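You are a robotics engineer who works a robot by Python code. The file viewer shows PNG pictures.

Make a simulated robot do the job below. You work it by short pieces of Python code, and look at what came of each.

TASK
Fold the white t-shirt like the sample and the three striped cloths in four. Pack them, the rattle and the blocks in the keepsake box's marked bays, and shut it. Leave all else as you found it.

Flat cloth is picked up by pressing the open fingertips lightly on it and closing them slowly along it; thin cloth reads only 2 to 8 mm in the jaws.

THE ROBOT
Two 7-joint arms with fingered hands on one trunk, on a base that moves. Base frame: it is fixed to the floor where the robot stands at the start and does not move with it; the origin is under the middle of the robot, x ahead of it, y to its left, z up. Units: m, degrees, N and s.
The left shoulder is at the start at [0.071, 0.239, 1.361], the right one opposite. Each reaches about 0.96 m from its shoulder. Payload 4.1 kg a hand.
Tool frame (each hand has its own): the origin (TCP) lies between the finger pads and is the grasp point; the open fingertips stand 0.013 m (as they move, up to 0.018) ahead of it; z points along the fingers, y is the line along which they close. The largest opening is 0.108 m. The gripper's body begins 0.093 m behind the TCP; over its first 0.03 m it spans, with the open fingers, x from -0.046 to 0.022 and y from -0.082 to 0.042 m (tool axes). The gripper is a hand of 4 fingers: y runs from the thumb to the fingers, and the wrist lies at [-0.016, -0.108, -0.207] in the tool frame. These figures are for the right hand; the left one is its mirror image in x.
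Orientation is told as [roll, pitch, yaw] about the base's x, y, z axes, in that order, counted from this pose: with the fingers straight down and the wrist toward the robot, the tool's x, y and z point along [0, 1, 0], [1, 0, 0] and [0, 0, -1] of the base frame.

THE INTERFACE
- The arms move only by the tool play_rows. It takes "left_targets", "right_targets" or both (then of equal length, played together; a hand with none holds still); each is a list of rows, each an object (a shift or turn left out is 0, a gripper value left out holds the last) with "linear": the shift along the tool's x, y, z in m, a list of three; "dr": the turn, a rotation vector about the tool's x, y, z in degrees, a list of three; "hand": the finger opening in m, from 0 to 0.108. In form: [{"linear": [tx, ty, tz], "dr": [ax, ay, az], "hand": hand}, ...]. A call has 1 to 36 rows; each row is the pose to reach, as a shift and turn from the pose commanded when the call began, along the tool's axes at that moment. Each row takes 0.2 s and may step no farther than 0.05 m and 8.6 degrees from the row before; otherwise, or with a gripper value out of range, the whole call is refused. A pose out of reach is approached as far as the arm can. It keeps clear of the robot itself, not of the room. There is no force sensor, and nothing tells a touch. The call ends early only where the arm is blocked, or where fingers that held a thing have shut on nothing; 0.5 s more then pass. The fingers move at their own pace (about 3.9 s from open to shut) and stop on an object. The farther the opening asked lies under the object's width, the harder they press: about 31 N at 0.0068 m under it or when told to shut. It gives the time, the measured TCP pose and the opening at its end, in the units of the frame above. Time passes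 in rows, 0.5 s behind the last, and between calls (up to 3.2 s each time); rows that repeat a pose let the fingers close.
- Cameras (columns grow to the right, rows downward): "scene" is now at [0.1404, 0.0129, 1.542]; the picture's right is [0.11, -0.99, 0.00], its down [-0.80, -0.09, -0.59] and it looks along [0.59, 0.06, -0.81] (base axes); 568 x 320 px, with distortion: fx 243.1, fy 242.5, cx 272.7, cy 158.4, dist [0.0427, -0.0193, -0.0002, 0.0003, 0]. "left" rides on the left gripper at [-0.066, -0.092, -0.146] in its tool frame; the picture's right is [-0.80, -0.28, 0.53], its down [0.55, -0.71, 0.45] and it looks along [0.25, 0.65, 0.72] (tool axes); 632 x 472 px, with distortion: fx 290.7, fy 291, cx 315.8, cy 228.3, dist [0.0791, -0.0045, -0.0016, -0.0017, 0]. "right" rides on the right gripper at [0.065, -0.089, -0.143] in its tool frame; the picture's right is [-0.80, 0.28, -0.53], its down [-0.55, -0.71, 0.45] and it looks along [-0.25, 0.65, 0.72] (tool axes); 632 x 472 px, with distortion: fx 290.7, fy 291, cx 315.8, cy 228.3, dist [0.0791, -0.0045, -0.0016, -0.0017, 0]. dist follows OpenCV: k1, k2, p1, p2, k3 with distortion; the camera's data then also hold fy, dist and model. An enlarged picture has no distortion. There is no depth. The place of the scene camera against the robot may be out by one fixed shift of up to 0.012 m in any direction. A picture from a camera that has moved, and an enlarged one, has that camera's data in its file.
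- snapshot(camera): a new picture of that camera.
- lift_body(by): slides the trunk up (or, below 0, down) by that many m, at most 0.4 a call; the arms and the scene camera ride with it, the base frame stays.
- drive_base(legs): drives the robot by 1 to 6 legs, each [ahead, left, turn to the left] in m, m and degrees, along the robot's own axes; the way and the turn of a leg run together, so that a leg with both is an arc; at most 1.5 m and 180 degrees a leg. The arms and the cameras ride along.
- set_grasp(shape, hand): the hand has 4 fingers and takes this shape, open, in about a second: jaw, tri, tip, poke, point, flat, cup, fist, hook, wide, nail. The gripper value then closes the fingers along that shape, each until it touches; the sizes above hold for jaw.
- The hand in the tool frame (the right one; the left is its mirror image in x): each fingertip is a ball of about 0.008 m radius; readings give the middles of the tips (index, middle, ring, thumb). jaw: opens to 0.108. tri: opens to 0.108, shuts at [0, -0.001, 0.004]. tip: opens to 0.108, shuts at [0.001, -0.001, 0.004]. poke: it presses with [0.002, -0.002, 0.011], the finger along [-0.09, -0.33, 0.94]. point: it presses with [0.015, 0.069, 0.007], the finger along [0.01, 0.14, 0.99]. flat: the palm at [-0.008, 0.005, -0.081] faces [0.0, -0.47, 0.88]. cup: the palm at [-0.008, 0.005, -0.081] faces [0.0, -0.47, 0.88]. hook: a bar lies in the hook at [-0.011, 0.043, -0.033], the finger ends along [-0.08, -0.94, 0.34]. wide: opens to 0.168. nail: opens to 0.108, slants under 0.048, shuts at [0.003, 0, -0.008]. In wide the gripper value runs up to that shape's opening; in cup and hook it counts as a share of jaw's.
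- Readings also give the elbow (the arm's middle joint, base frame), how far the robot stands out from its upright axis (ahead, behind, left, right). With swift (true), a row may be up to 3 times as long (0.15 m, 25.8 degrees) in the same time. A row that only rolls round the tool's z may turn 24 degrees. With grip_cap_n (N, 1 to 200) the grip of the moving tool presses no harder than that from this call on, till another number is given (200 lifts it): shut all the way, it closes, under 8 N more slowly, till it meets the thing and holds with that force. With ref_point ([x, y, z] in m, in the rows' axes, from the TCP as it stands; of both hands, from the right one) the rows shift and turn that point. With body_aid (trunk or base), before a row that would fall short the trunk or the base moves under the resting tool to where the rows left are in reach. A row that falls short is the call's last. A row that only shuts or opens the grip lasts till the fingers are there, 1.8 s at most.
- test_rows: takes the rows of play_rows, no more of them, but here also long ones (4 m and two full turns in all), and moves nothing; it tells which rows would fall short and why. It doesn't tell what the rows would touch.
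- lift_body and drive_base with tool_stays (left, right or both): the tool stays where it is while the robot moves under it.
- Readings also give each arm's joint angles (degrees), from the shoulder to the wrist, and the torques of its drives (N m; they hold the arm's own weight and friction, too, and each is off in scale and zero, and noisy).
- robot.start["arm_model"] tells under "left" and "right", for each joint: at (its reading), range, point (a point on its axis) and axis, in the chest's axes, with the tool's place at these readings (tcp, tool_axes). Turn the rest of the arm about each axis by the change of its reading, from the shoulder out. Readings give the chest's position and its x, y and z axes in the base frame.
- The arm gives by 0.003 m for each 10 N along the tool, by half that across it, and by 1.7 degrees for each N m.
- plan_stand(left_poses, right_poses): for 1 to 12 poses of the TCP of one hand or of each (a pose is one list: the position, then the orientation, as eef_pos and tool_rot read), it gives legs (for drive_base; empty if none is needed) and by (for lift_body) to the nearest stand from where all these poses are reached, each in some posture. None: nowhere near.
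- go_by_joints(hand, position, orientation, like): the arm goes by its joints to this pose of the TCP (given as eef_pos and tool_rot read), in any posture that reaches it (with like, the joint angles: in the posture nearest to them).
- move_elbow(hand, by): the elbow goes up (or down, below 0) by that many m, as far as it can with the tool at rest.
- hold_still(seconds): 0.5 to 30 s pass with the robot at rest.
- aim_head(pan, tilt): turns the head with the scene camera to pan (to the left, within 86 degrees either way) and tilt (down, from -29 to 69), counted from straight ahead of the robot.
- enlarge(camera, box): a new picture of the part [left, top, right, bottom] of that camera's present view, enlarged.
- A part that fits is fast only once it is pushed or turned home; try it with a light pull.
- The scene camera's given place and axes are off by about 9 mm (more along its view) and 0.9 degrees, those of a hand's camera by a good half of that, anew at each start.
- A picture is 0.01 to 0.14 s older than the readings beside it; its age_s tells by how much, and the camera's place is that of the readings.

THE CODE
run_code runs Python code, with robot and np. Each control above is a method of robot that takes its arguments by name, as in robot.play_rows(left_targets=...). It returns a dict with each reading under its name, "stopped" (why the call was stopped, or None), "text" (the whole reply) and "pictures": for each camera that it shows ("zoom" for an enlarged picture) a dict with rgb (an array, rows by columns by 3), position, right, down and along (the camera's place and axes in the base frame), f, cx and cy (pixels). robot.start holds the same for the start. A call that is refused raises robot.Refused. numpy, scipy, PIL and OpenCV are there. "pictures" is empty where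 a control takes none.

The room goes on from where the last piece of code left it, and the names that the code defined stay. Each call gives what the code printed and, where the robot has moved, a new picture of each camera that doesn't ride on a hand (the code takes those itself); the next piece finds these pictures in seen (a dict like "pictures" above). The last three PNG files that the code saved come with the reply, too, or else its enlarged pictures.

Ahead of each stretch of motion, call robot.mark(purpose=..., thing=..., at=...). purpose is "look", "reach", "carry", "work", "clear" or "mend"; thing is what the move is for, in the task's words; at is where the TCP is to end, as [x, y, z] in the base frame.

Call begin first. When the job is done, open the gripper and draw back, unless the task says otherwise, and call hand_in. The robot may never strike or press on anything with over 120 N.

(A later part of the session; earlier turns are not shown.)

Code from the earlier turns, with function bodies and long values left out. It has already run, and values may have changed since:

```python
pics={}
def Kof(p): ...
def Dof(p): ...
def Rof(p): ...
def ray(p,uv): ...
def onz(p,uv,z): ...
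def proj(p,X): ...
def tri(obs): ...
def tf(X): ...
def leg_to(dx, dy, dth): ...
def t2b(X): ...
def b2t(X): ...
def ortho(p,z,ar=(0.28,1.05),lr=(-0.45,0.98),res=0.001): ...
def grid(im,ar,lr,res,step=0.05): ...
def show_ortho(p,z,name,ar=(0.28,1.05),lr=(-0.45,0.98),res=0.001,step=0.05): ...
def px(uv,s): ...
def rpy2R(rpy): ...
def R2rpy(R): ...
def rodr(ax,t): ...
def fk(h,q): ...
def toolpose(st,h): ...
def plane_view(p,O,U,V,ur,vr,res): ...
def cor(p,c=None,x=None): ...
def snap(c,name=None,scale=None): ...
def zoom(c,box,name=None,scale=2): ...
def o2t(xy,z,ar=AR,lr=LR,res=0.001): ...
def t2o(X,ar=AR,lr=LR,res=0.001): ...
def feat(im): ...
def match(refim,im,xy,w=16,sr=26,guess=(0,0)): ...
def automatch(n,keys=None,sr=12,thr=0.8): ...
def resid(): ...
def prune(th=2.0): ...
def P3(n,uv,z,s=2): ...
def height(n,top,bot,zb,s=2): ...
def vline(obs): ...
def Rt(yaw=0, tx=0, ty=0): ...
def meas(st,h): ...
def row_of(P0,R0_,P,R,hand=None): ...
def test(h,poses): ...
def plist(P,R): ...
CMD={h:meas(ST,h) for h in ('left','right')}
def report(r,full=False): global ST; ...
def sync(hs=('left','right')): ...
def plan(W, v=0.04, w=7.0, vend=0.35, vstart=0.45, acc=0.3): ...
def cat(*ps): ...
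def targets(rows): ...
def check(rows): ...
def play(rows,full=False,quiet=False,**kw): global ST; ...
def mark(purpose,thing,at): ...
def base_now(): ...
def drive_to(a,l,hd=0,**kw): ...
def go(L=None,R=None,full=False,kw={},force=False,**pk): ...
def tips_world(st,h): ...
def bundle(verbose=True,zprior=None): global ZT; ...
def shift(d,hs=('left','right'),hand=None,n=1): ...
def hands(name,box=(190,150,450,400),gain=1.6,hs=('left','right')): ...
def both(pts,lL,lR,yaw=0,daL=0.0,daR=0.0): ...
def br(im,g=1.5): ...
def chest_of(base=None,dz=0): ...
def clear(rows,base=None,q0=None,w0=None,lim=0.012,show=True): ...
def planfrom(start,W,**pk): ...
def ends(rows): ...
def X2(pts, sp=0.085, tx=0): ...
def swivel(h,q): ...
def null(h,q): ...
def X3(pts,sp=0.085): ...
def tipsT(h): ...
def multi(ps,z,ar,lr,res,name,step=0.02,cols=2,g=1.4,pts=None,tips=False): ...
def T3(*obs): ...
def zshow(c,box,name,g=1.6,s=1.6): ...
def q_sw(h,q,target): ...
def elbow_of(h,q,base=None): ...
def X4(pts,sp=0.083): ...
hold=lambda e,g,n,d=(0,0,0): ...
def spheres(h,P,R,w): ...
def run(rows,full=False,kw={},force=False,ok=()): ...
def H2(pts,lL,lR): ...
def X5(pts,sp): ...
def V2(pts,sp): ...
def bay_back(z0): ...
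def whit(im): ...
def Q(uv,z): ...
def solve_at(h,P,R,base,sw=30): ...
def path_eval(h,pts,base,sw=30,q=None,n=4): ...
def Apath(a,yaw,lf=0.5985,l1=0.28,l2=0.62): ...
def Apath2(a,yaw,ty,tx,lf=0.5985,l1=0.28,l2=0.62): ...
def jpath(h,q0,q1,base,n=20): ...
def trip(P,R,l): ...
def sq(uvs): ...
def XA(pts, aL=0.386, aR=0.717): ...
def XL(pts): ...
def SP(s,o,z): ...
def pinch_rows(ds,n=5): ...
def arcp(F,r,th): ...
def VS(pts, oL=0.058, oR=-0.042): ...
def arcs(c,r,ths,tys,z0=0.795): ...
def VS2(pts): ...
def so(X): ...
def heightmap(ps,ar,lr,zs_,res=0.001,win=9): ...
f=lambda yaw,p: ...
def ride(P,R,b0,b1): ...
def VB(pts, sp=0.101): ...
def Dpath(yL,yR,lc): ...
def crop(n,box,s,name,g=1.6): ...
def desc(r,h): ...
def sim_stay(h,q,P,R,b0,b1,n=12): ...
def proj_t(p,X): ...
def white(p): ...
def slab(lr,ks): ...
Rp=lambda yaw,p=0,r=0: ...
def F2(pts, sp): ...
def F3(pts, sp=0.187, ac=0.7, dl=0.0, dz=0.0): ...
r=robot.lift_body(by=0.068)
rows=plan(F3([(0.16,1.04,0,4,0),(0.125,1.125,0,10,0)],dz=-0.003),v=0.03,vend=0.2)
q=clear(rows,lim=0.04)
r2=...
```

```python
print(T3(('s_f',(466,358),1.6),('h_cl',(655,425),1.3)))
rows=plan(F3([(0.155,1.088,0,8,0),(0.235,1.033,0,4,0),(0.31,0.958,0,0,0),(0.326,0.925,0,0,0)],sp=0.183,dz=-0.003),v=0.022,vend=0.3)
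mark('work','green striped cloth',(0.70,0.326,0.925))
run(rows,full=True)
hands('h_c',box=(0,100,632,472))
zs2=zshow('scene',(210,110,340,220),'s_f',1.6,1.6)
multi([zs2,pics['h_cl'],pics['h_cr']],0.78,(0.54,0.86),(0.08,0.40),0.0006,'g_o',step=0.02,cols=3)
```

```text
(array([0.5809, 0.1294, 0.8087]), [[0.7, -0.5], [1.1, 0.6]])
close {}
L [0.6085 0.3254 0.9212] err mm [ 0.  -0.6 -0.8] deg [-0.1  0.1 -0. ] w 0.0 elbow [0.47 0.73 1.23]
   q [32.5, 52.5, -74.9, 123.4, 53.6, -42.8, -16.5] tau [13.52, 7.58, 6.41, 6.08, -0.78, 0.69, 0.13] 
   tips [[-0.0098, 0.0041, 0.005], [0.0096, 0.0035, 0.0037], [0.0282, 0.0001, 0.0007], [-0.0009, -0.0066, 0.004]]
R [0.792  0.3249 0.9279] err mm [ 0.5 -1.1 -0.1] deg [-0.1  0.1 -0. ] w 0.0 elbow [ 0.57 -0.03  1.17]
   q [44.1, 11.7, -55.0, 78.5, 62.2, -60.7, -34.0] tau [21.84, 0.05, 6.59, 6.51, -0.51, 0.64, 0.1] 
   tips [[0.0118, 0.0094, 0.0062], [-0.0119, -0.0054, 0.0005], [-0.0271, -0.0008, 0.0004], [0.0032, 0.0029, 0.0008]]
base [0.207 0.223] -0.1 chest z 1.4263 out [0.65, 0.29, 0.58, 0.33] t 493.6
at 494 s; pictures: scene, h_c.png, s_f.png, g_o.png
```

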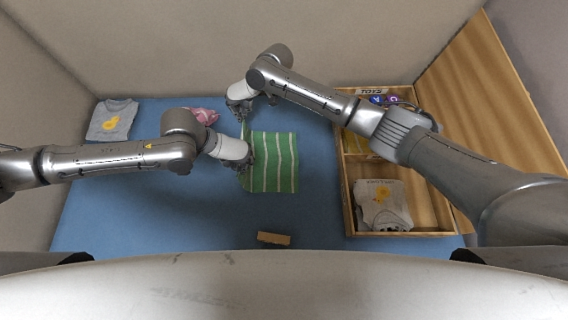

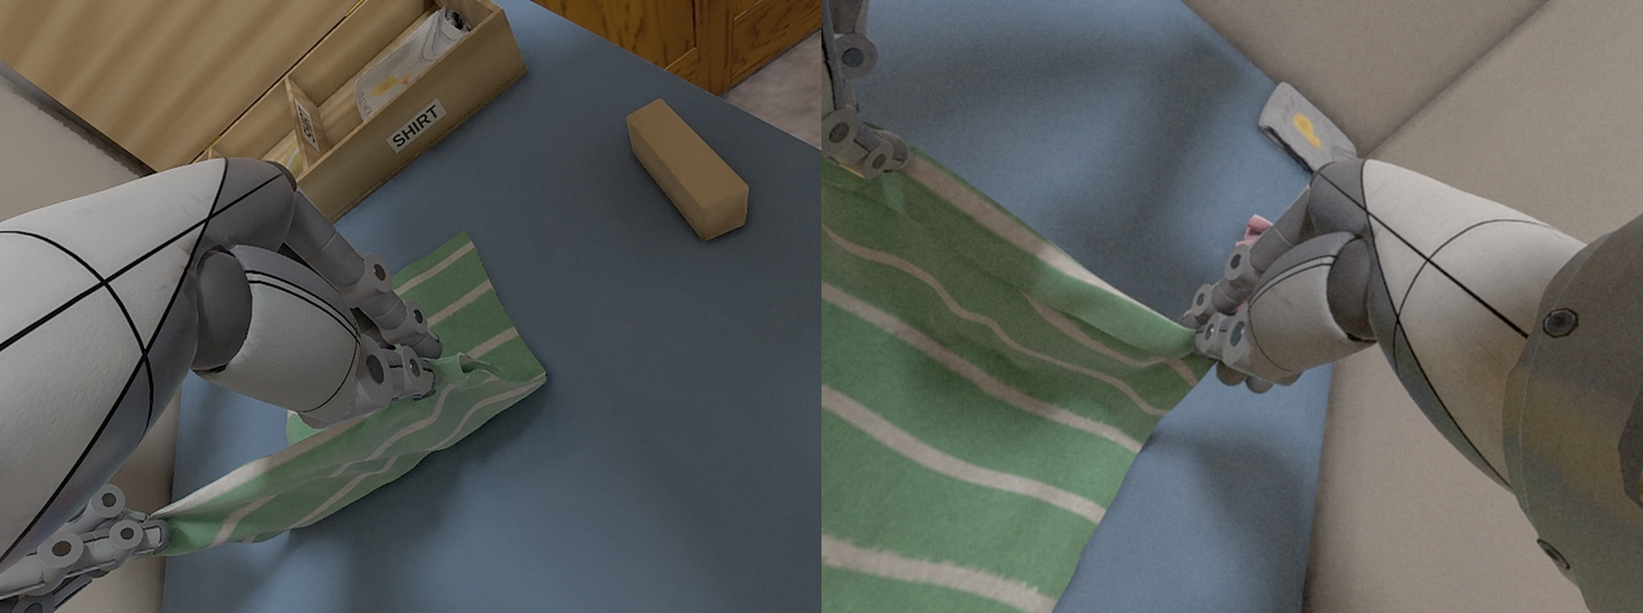

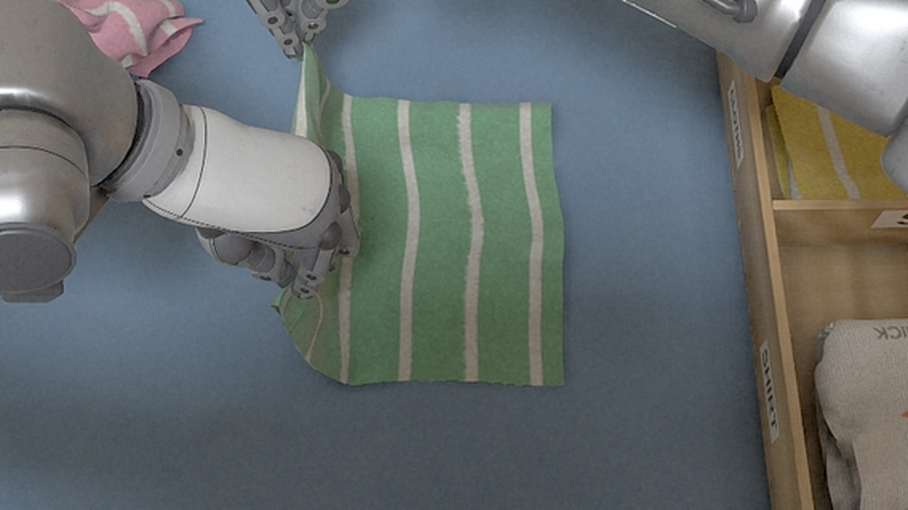

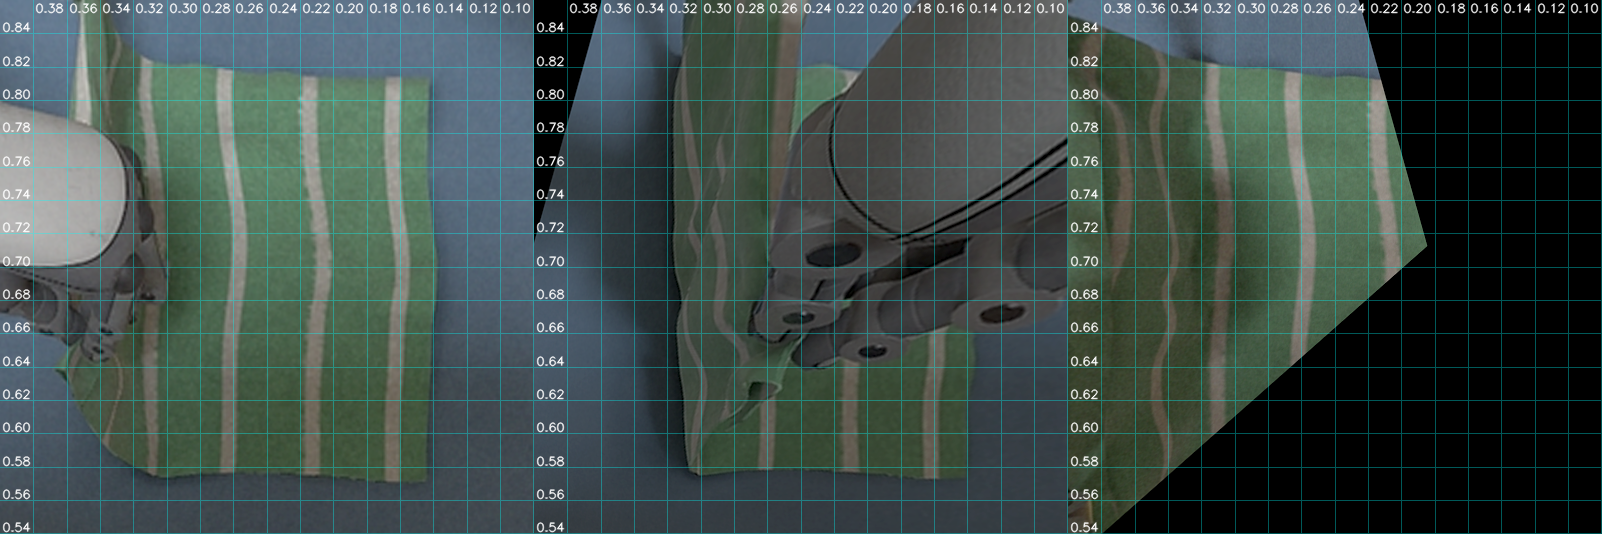

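```python
W=F3([(0.285,0.897,-12,0,0),(0.24,0.855,-24,0,0),(0.205,0.818,-28,0,0)],sp=0.184,ac=0.695,dl=0.003)
rows=plan(W,v=0.018,vend=0.3)
mark('work','green striped cloth',(0.695,0.19,0.793))
run(rows,full=True)
hands('h_c',box=(0,150,500,472))
zs2=zshow('scene',(220,110,340,210),'s_f',1.6,1.6)
multi([zs2,pics['h_cl'],pics['h_cr']],0.783,(0.54,0.86),(0.08,0.40),0.0006,'g_o',step=0.02,cols=3)
```

```text
close {}
L [0.6026 0.2072 0.8175] err mm [-0.4 -0.8 -0.5] deg [ 0.3  0.  -0.3] w 0.0 elbow [0.46 0.64 1.14]
   q [25.9, 35.1, -71.0, 94.8, 105.7, -23.0, -77.7] tau [13.69, 4.81, 4.99, 6.74, 0.04, 0.19, 0.2] 
   tips [[-0.0089, 0.0045, 0.0054], [0.0096, 0.0035, 0.0037], [0.0282, 0.0001, 0.0007], [-0.0009, -0.0066, 0.004]]
R [0.787  0.1999 0.817 ] err mm [-0.  -2.1 -1. ] deg [-0.   0.2 -0. ] w 0.0 elbow [ 0.57 -0.03  1.16]
   q [44.7, 10.8, -67.4, 64.3, 51.6, -67.4, -31.5] tau [22.06, -0.12, 5.67, 4.64, -0.75, 0.33, -0.03] 
   tips [[0.0127, 0.0091, 0.0067], [-0.0119, -0.0054, 0.0005], [-0.0275, -0.0008, 0.0001], [0.0028, 0.0031, 0.0012]]
base [0.207 0.223] -0.1 chest z 1.4263 out [0.64, 0.29, 0.5, 0.32] t 497.4
at 498 s; pictures: scene, h_c.png, s_f.png, g_o.png
```

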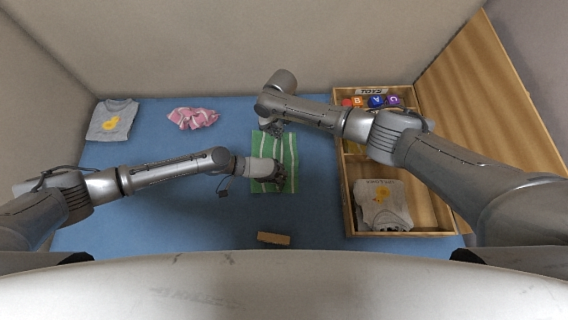

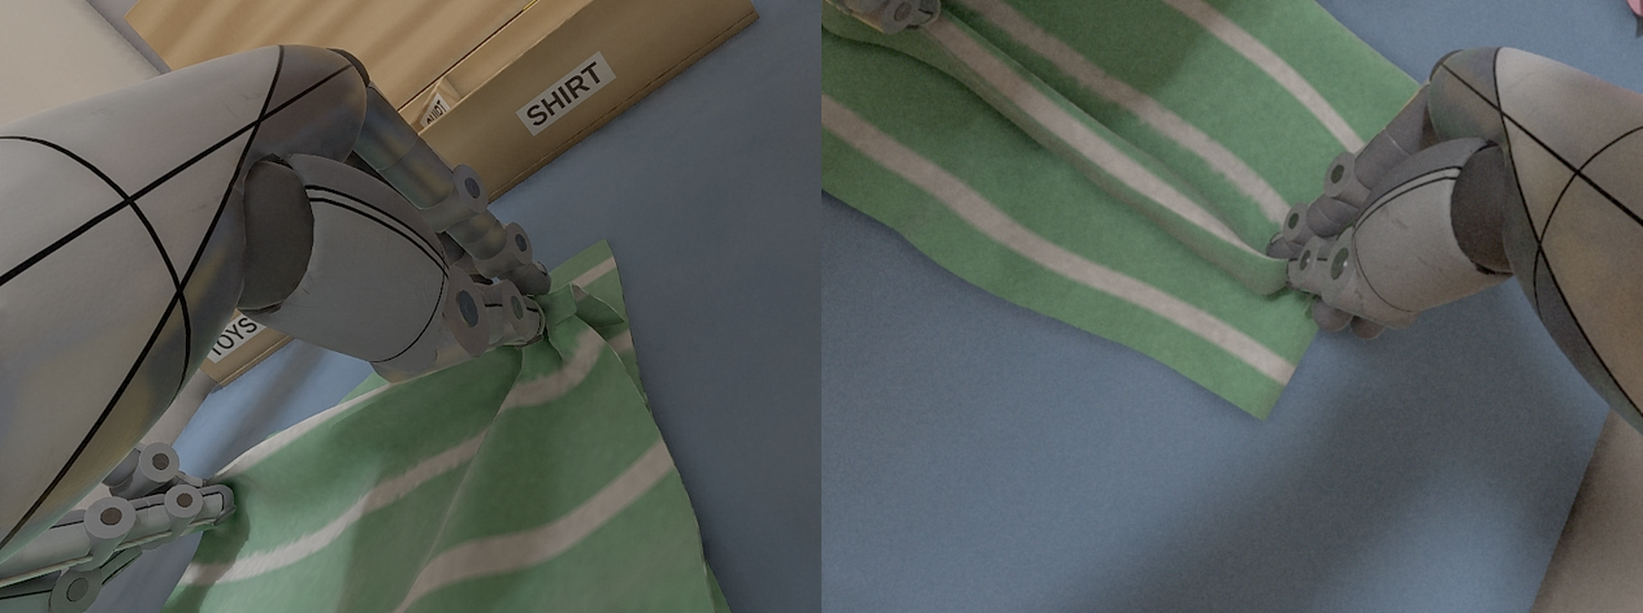

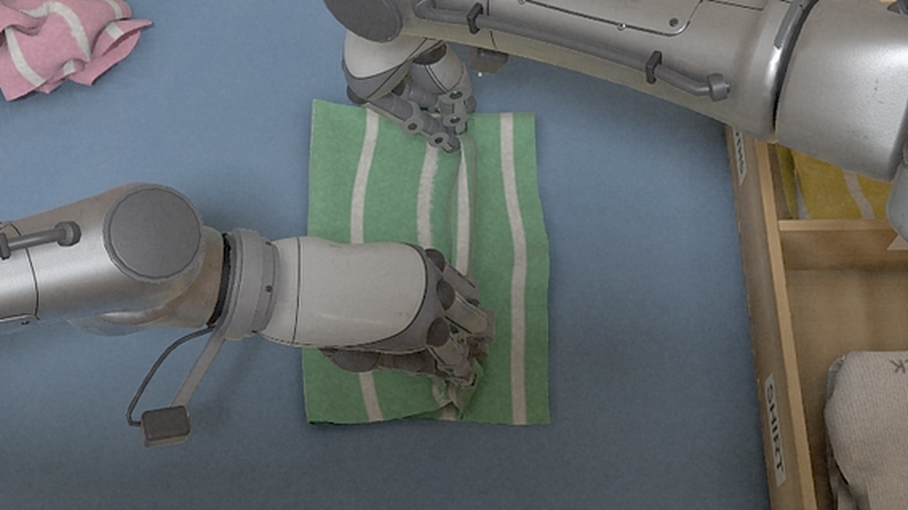

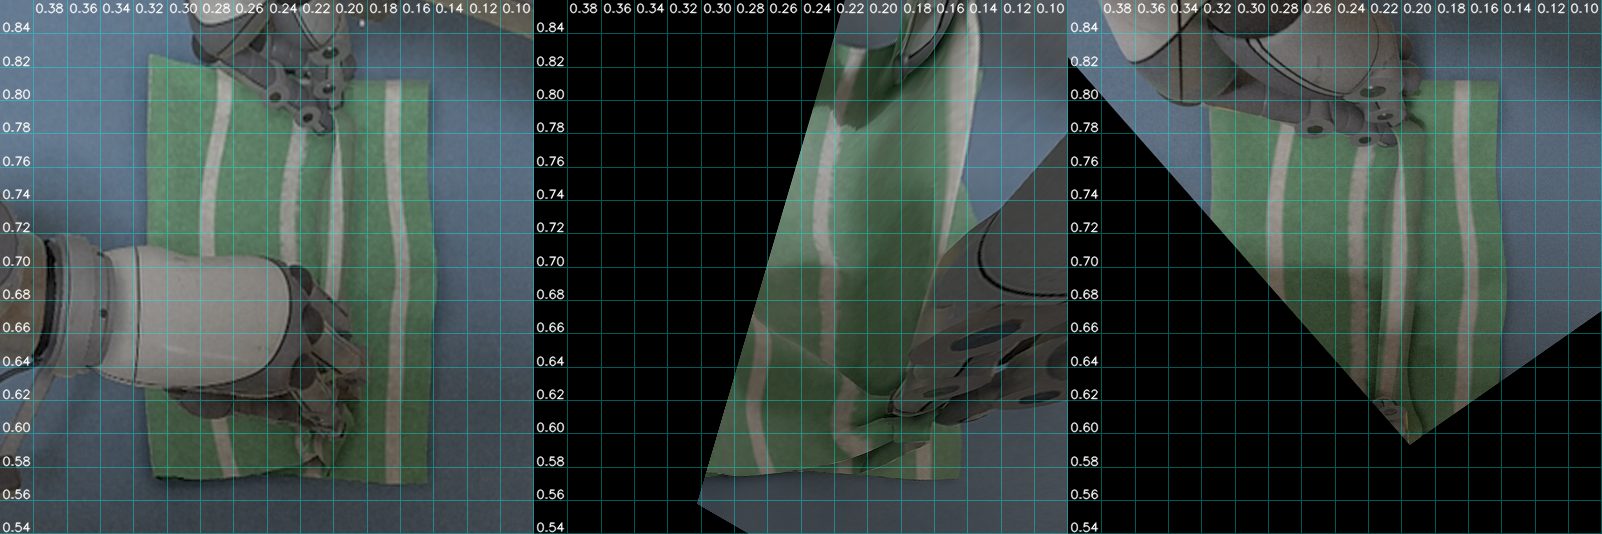

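```python
W=F3([(0.191,0.805,-28,0,0),(0.186,0.7995,-24,0,0),(0.190,0.7945,-10,0,0),(0.193,0.7917,0,0,0)],sp=0.184,ac=0.694,dl=0.003)
rows=plan(W,v=0.008,w=5,vend=0.4); print(len(rows['left']))
run(rows,full=True)
hands('h_c',box=(150,200,450,420))
zs2=zshow('scene',(235,120,325,205),'s_f',1.6,1.6)
```

```text
10
close {}
L [0.6021 0.1923 0.7954] err mm [ 0.1 -3.7  3.7] deg [-0.3  0.3 -0.1] w 0.0 elbow [0.48 0.59 1.12]
   q [28.8, 27.1, -79.8, 96.7, 43.1, -38.8, -16.5] tau [9.93, 3.51, 2.99, 3.85, -0.57, -0.65, 0.05] 
   tips [[-0.0104, 0.004, 0.0046], [0.0097, 0.0041, 0.005], [0.0282, 0.0001, 0.0007], [-0.0009, -0.0066, 0.004]]
R [0.7871 0.1872 0.7947] err mm [ 1.1 -2.8  3. ] deg [ 0.  -0.2  0. ] w 0.0 elbow [ 0.53 -0.09  1.14]
   q [36.5, 18.1, -55.0, 65.5, 73.5, -51.6, -59.0] tau [17.83, 2.09, 3.89, 3.49, -0.43, 0.51, -0.15] 
   tips [[0.0127, 0.0091, 0.0067], [-0.0119, -0.0054, 0.0005], [-0.0275, -0.0008, 0.0001], [0.0028, 0.0031, 0.0012]]
base [0.207 0.223] -0.1 chest z 1.4276 out [0.64, 0.29, 0.44, 0.39] t 504.0
at 504 s; pictures: scene, h_c.png, s_f.png
```

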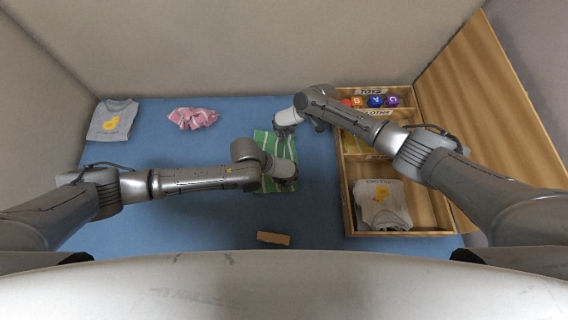

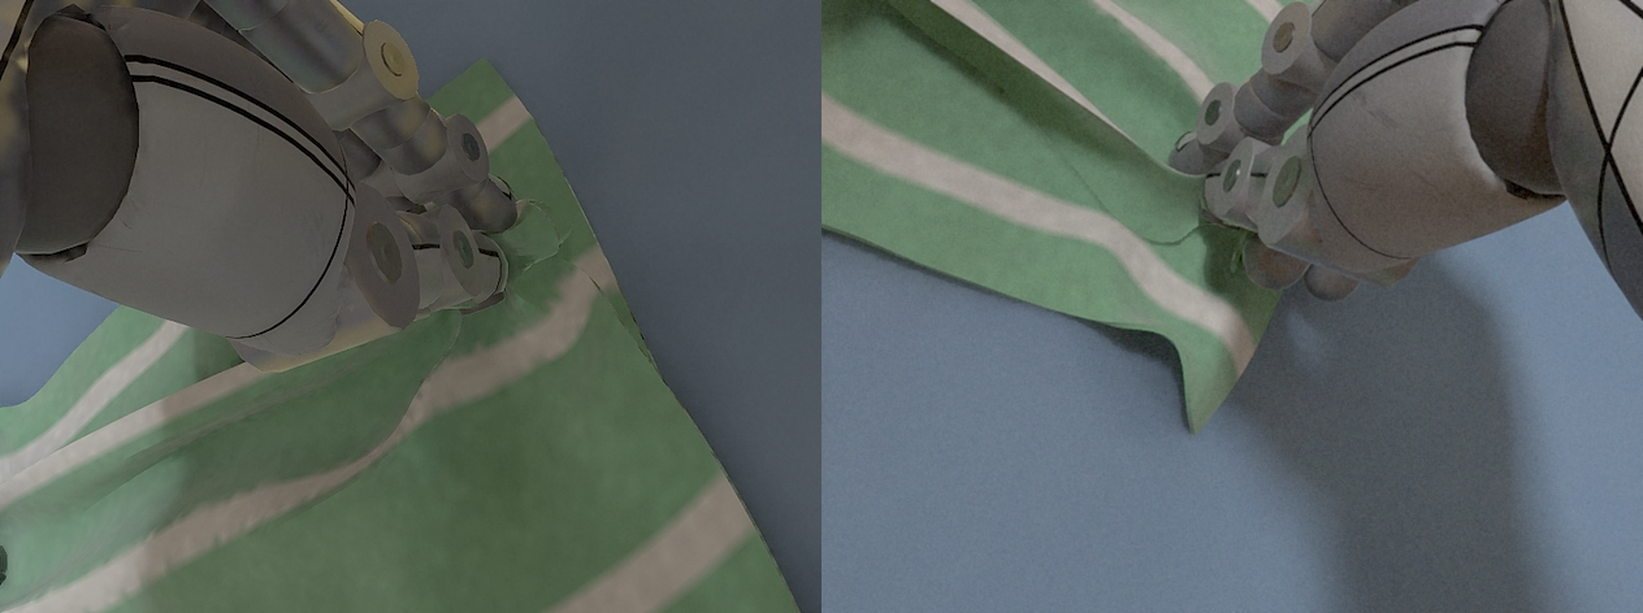

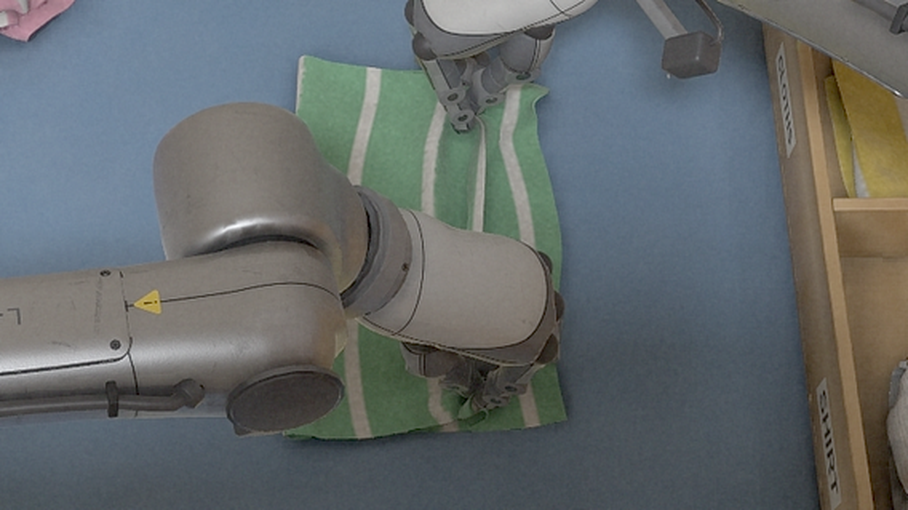

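```python
e=dict(CMD); n=9
r1={h:[(e[h][0]+np.array([0,-0.024*(i+1)/n,0.001]),e[h][1],0.046) for i in range(n)] for h in e}
r2=planfrom(ends(r1),{'left':[((0.60,0.172,0.815),None,0.036),((0.625,0.25,0.875),Rt(-60))],'right':[((0.787,0.166,0.815),None,0.036),((0.775,0.155,0.875),Rt(60))]},v=0.03)
rows=cat(r1,r2); clear(rows,lim=0.03)
mark('clear','green striped cloth',(0.625,0.25,0.875))
run(rows)
hands('h_c',box=(0,150,500,472))
zs2=zshow('scene',(220,110,340,210),'s_f',1.6,1.6)
multi([zs2,pics['h_cl'],pics['h_cr']],0.783,(0.54,0.86),(0.08,0.40),0.0006,'g_o',step=0.02,cols=3)
```

```text
left ik worst [ 0.     0.006 16.   ] q end [ 15.  33. -64. 113.  20. -53.  12.] elbow end [0.4  0.63 1.11] l range [0.57 0.63]
right ik worst [0.    0.004 0.   ] q end [ 25.  26. -49.  94.  41. -53. -10.] elbow end [ 0.47 -0.16  1.12] l range [-0.16 -0.09]
close: {('left', 'table'): (0.017, 8, 13), ('right', 'table'): (0.017, 8, 13)}
close {}
L [0.6249 0.249  0.8749] err mm [-0.1 -1.  -0.1] deg [ 0.  -0.1  0. ] w 0.0341 elbow [0.39 0.63 1.1 ]
R [0.775  0.1537 0.8738] err mm [ 0.  -1.3 -1.2] deg [ 0.   0.2 -0.1] w 0.0374 elbow [ 0.46 -0.15  1.11]
base [0.207 0.223] -0.1 chest z 1.4275 out [0.63, 0.29, 0.49, 0.46] t 508.7
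at 509 s; pictures: scene, h_c.png, s_f.png, g_o.png
```

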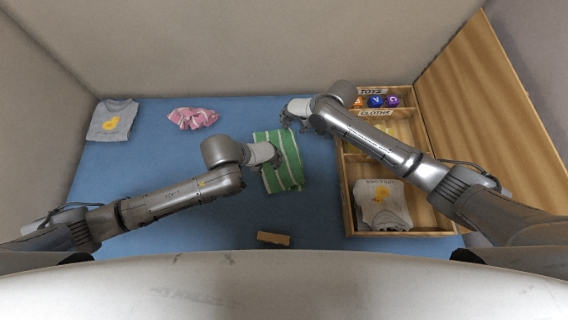

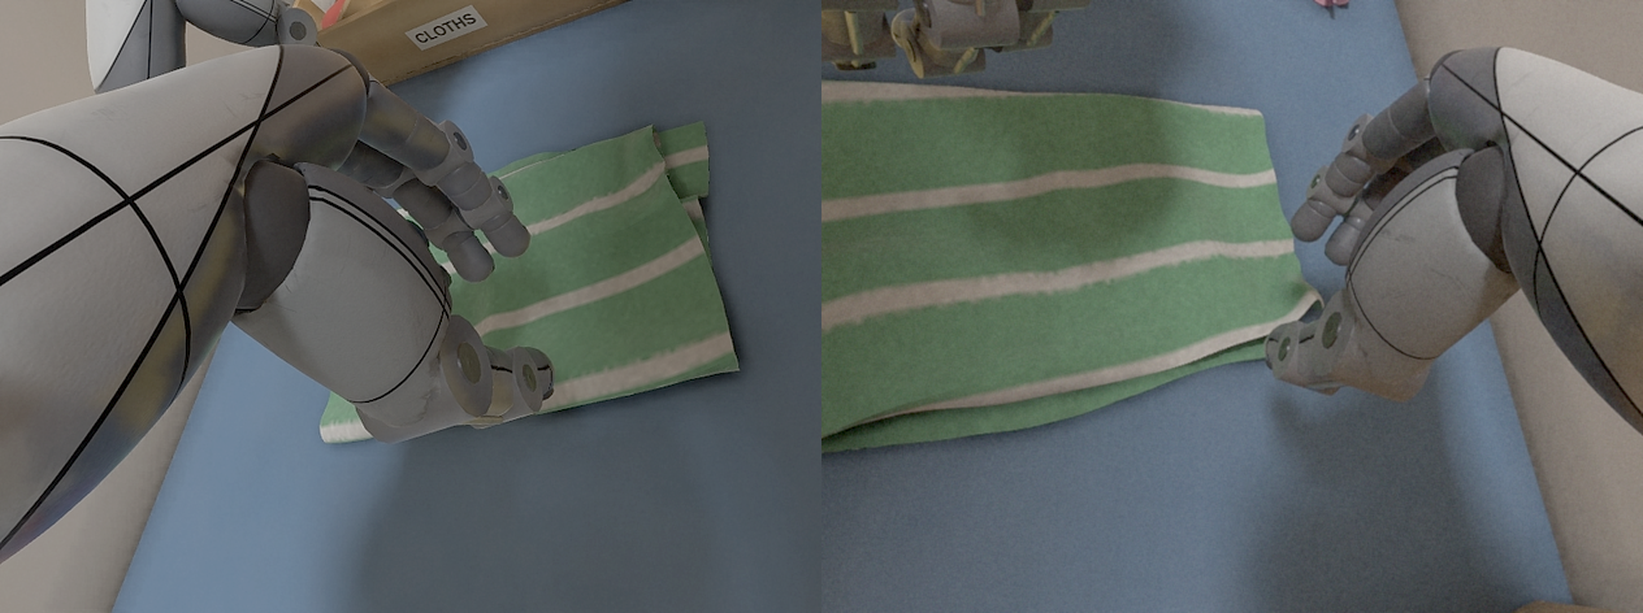

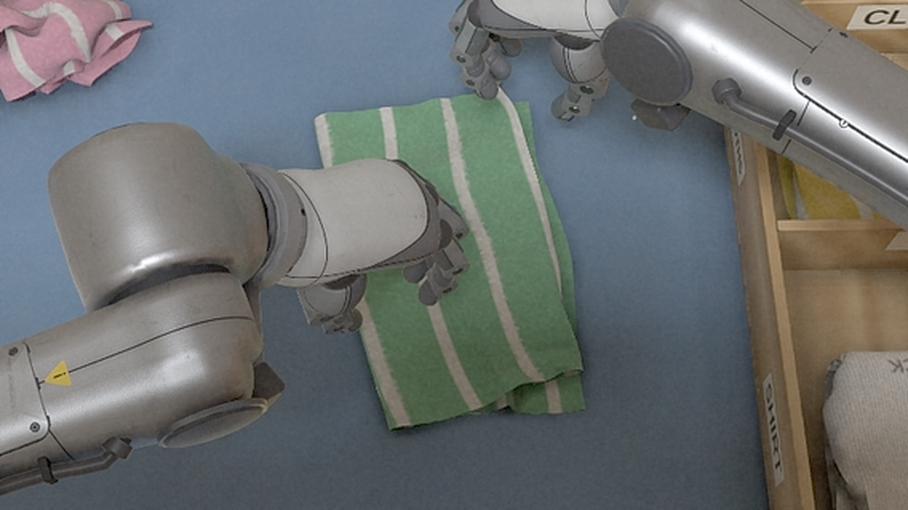

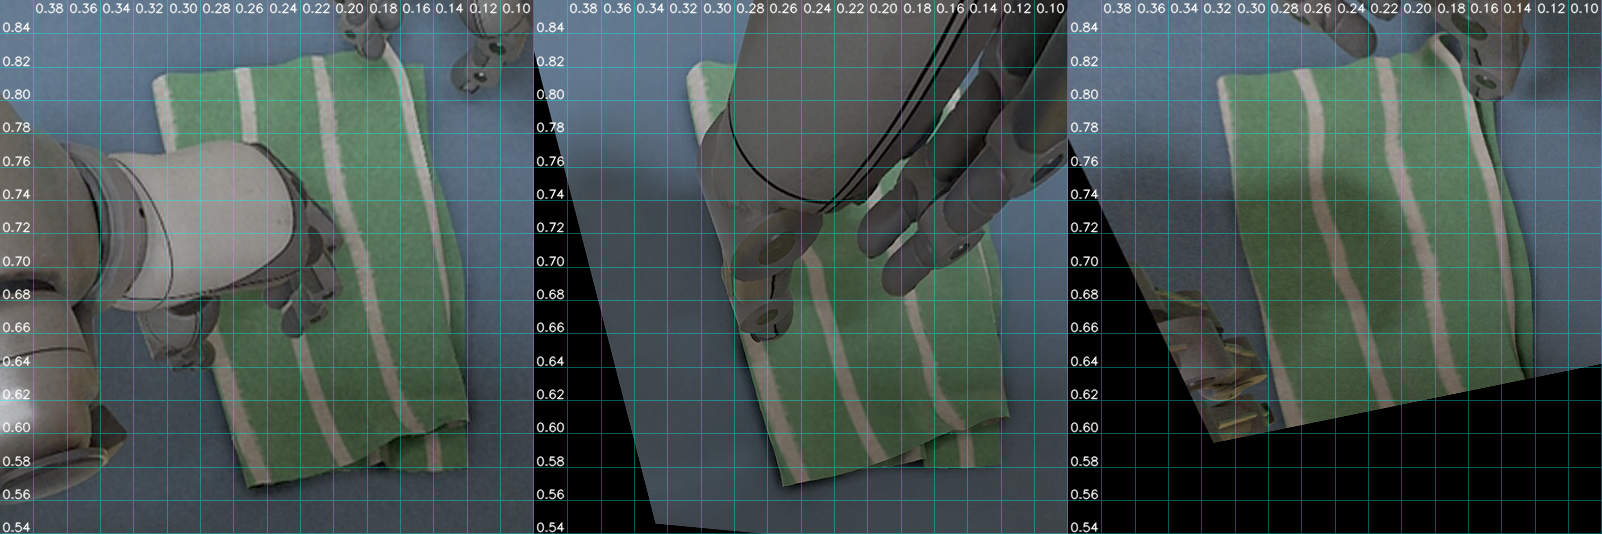

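```python
uL=np.array([np.cos(np.radians(-74)),np.sin(np.radians(-74)),0]); uR=np.array([np.cos(np.radians(99)),np.sin(np.radians(99)),0])
PL0=np.array([0.596,0.2605,0.7912])+uL*0.0235; PR0=np.array([0.783,0.3035,0.7912])-uR*0.0235
print(PL0,PR0)
W={'left':[(PL0+[0.004,0.002,0.035],Rt(-72),0.026),(PL0,Rt(-74))],'right':[(PR0+[-0.002,-0.02,0.04],Rt(95),0.026),(PR0,Rt(99))]}
rows=plan(W,v=0.03,vend=0.2); 
k=len(rows['left'])-3; print(k+3,[np.round(r[0],3).tolist() for r in rows['right']])
mark('mend','green striped cloth',PL0)
run({h:r[:k] for h,r in rows.items()}); rest={h:r[k:] for h,r in rows.items()}
hands('h_c',box=(150,200,480,460))
multi([pics['h_cl'],pics['h_cr']],0.783,(0.54,0.86),(0.12,0.38),0.0004,'g_o',step=0.02,cols=2,pts=[PL0-uL*0.021,PL0+uL*0.021,PR0-uR*0.021,PR0+uR*0.021])
```

```text
[0.6025 0.2379 0.7912] [0.7867 0.2803 0.7912]
9 [[0.776, 0.163, 0.875], [0.777, 0.177, 0.873], [0.779, 0.196, 0.869], [0.78, 0.216, 0.862], [0.783, 0.238, 0.849], [0.785, 0.261, 0.831], [0.786, 0.273, 0.81], [0.786, 0.278, 0.797], [0.787, 0.28, 0.791]]
close {}
L [0.6064 0.24   0.8256] err mm [-0.   0.1 -0.2] deg [ 0.3 -0.  -0.2] w 0.0256 elbow [0.41 0.63 1.11]
R [0.7844 0.2603 0.8305] err mm [-0.3 -0.5 -0.3] deg [-0.3 -0.1 -0.2] w 0.0275 elbow [ 0.56 -0.05  1.16]
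base [0.207 0.223] -0.1 chest z 1.4276 out [0.65, 0.29, 0.48, 0.35] t 510.4
at 510 s; pictures: scene, h_c.png, g_o.png
```

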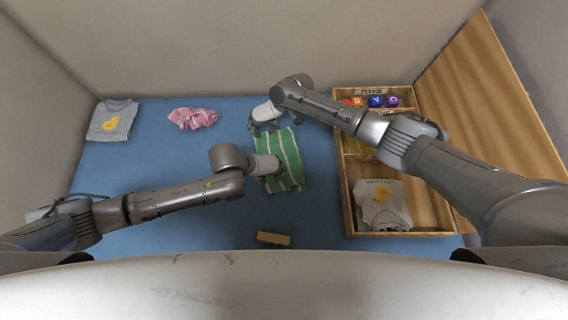

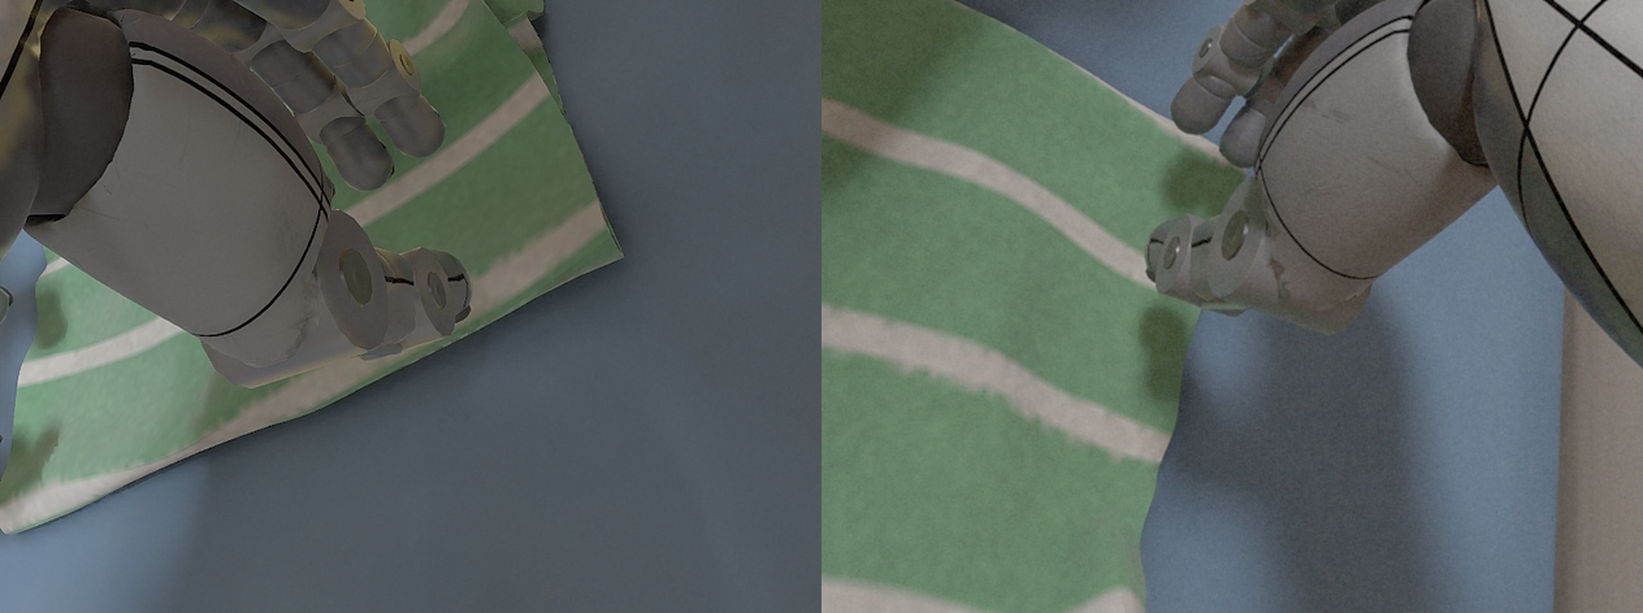

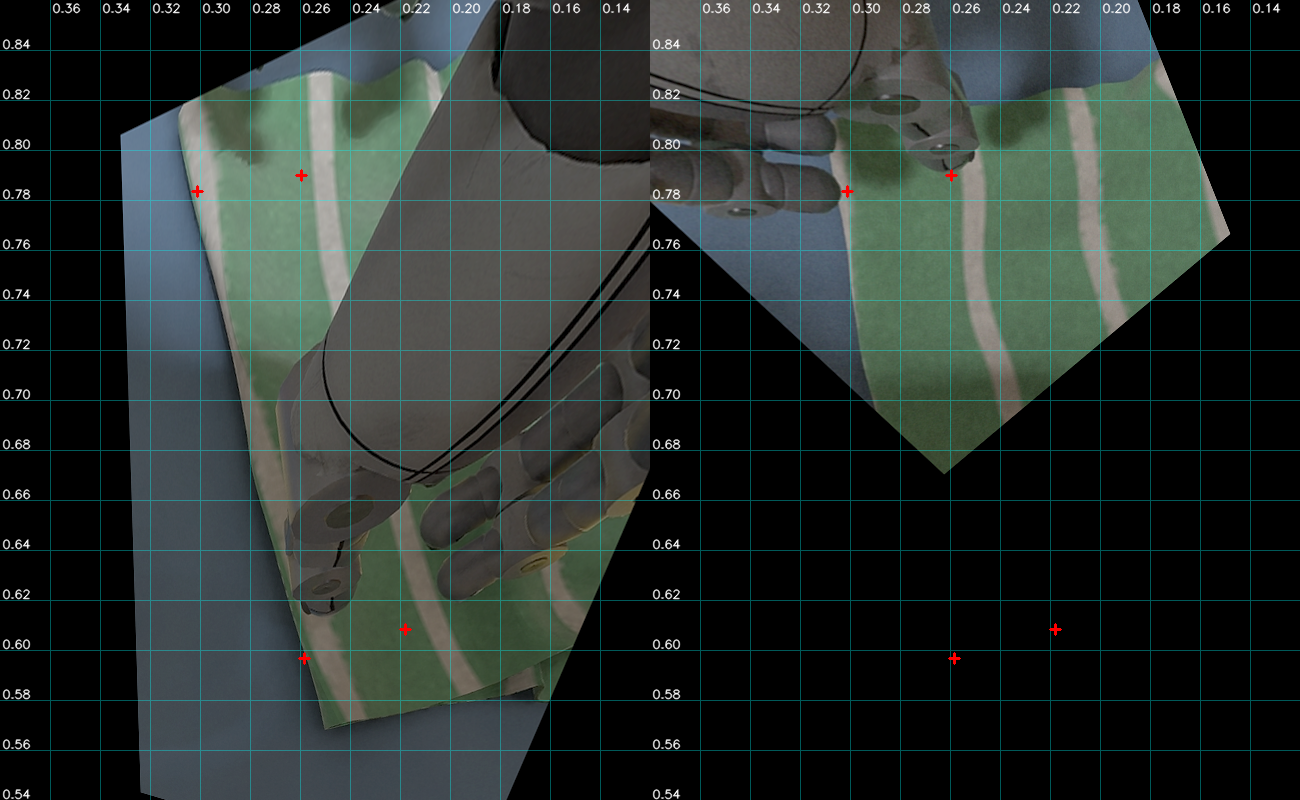

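```python
PL0=PL0+uL*0.005; PR0=PR0-uR*0.0025
rows=plan({'left':[(PL0+[0,0,0.015],Rt(-74),0.026),(PL0,Rt(-74))],'right':[(PR0+[0,-0.002,0.018],Rt(98),0.026),(PR0,Rt(99))]},v=0.016,vend=0.3)
run(rows)
play(shift((0,0,0),hand=0,n=1),full=True)
print(np.linalg.norm(PL0-PR0))
W=F3([(0.285,0.86,0,0,0),(0.34,0.935,0,0,0),(0.365,0.965,0,0,0)],sp=0.184,ac=0.692)
W['left'][0]=((0.602,0.262,0.85),Rt(-80),0); W['right'][0]=((0.782,0.295,0.85),Rt(96),0)
rows=plan(W,v=0.025,vend=0.25); run(rows,full=True)
hands('h_c',box=(0,150,632,472))
zs2=zshow('scene',(190,100,310,200),'s_f',1.6,1.6)
```

```text
close {}
L [0.604  0.2321 0.7936] err mm [ 0.2 -1.   2.4] deg [-0.1  0.3 -0. ] w 0.0259 elbow [0.42 0.62 1.1 ]
R [0.7872 0.278  0.7936] err mm [0.1 0.2 2.4] deg [ 0.  -0.1  0.2] w 0.0269 elbow [0.56 0.01 1.16]
base [0.207 0.223] -0.1 chest z 1.4279 out [0.66, 0.29, 0.47, 0.31] t 511.9
L [0.6043 0.2318 0.7937] err mm [ 0.4 -1.3  2.5] deg [-0.   0.4  0.1] w 0.0 elbow [0.42 0.62 1.1 ]
   q [18.7, 29.8, -72.3, 100.0, 27.8, -40.2, -2.5] tau [8.08, 2.78, 2.35, 5.5, -0.3, 0.04, 0.07] 
   tips [[-0.0094, -0.0004, 0.0035], [0.012, 0.004, 0.0046], [0.0291, -0.0001, 0.0006], [-0.0024, -0.0037, 0.0016]]
R [0.7873 0.2779 0.7934] err mm [0.3 0.1 2.2] deg [-0.1 -0.1  0.1] w 0.0043 elbow [0.56 0.01 1.16]
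   q [44.1, 5.8, -57.7, 49.5, 78.7, -52.9, -68.9] tau [18.49, 0.73, 3.04, 3.51, -0.61, 0.4, -0.12] 
   tips [[0.0074, 0.0115, 0.0052], [-0.0109, 0.0075, 0.0031], [-0.0268, 0.0045, 0.0007], [0.0033, 0.0004, -0.0013]]
base [0.207 0.223] -0.1 chest z 1.4276 out [0.66, 0.29, 0.47, 0.31] t 514.0
0.1885895756738412
close {}
L [0.6004 0.3646 0.9646] err mm [ 0.4 -0.4 -0.4] deg [0.1 0.1 0. ] w 0.0 elbow [0.46 0.76 1.28]
   q [34.6, 61.4, -74.6, 130.7, 57.7, -41.8, -16.6] tau [12.86, 9.01, 6.34, 5.6, -0.62, 0.67, 0.07] 
   tips [[-0.0101, 0.0008, 0.0045], [0.0075, 0.0023, 0.0044], [0.0291, -0.0001, 0.0006], [-0.0024, -0.0037, 0.0016]]
R [0.784  0.3634 0.9645] err mm [-0.  -1.6 -0.5] deg [0.1 0.1 0. ] w 0.0002 elbow [ 0.59 -0.02  1.19]
   q [48.3, 10.3, -58.0, 80.7, 61.8, -61.0, -26.6] tau [22.31, -0.82, 7.09, 5.56, -0.56, 0.8, -0.04] 
   tips [[0.0091, 0.0107, 0.0045], [-0.0103, 0.0063, 0.0036], [-0.0276, 0.0024, 0.0007], [0.0033, 0.0004, -0.0013]]
base [0.207 0.223] -0.1 chest z 1.4275 out [0.64, 0.29, 0.61, 0.32] t 517.5
at 518 s; pictures: scene, h_c.png, s_f.png
```

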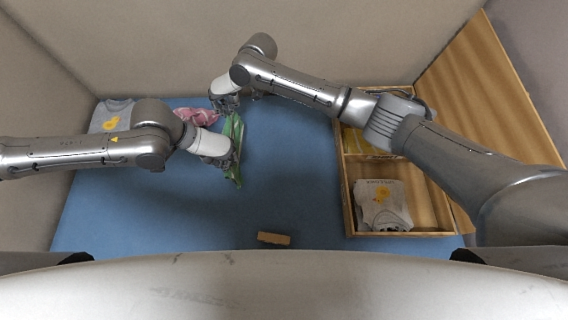

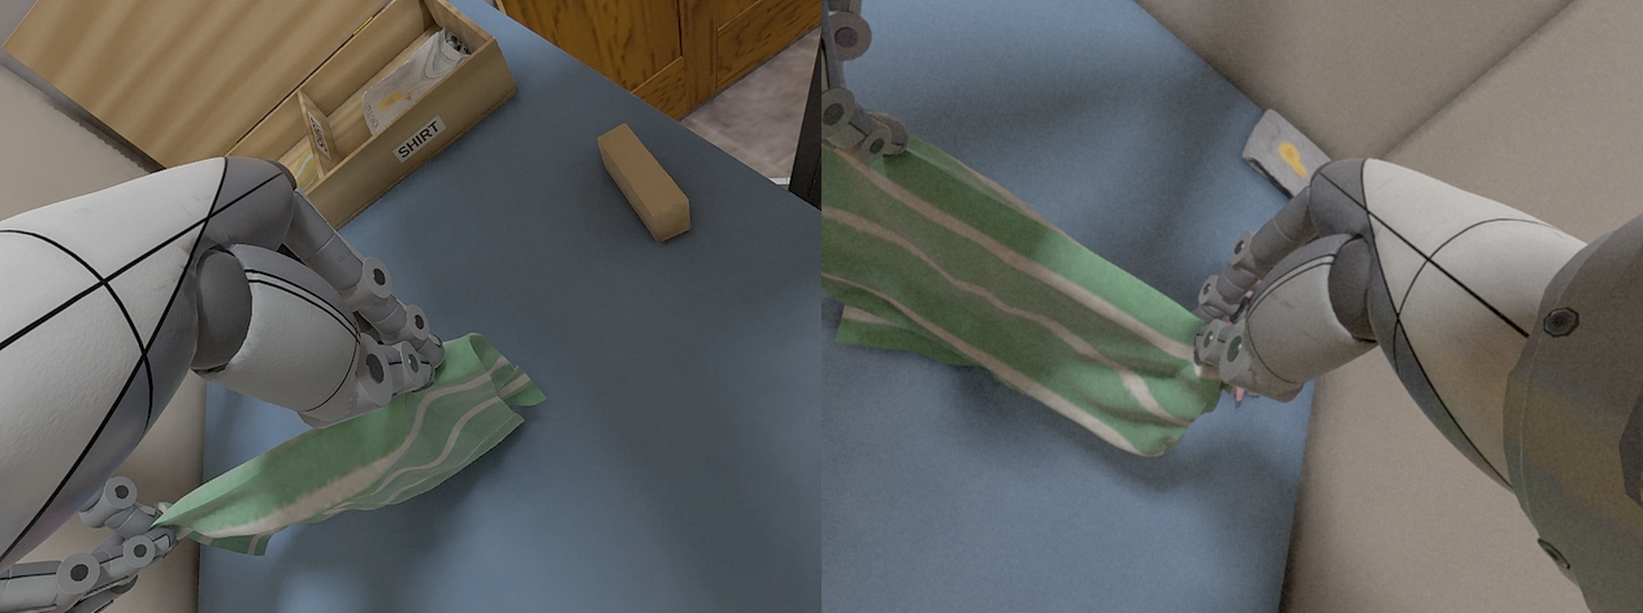

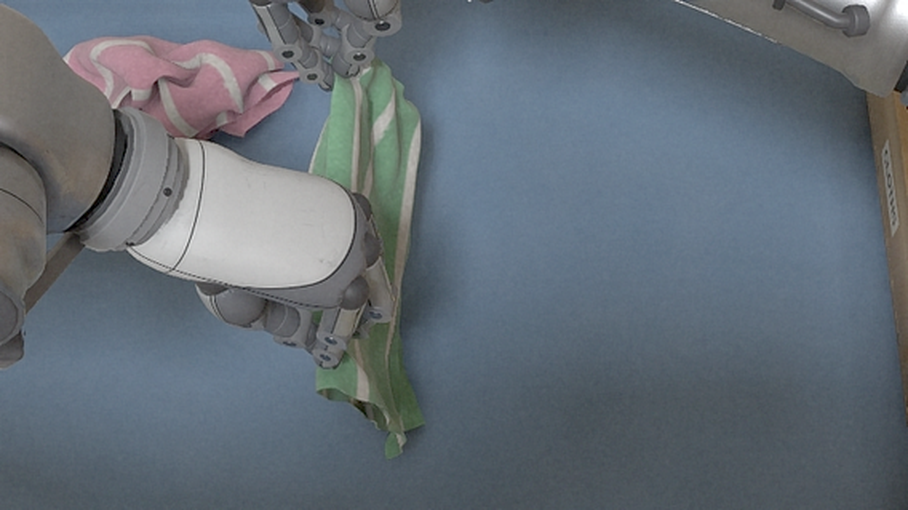

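```python
zr=zshow('right',(0,280,330,472),'r_a',1.8,1.6)
zl=zshow('left',(120,290,440,472),'l_a',1.8,1.6)
zs2=zshow('scene',(210,105,270,195),'s_f',1.7,2.2)
```

```text
at 523 s; pictures: r_a.png, l_a.png, s_f.png
```

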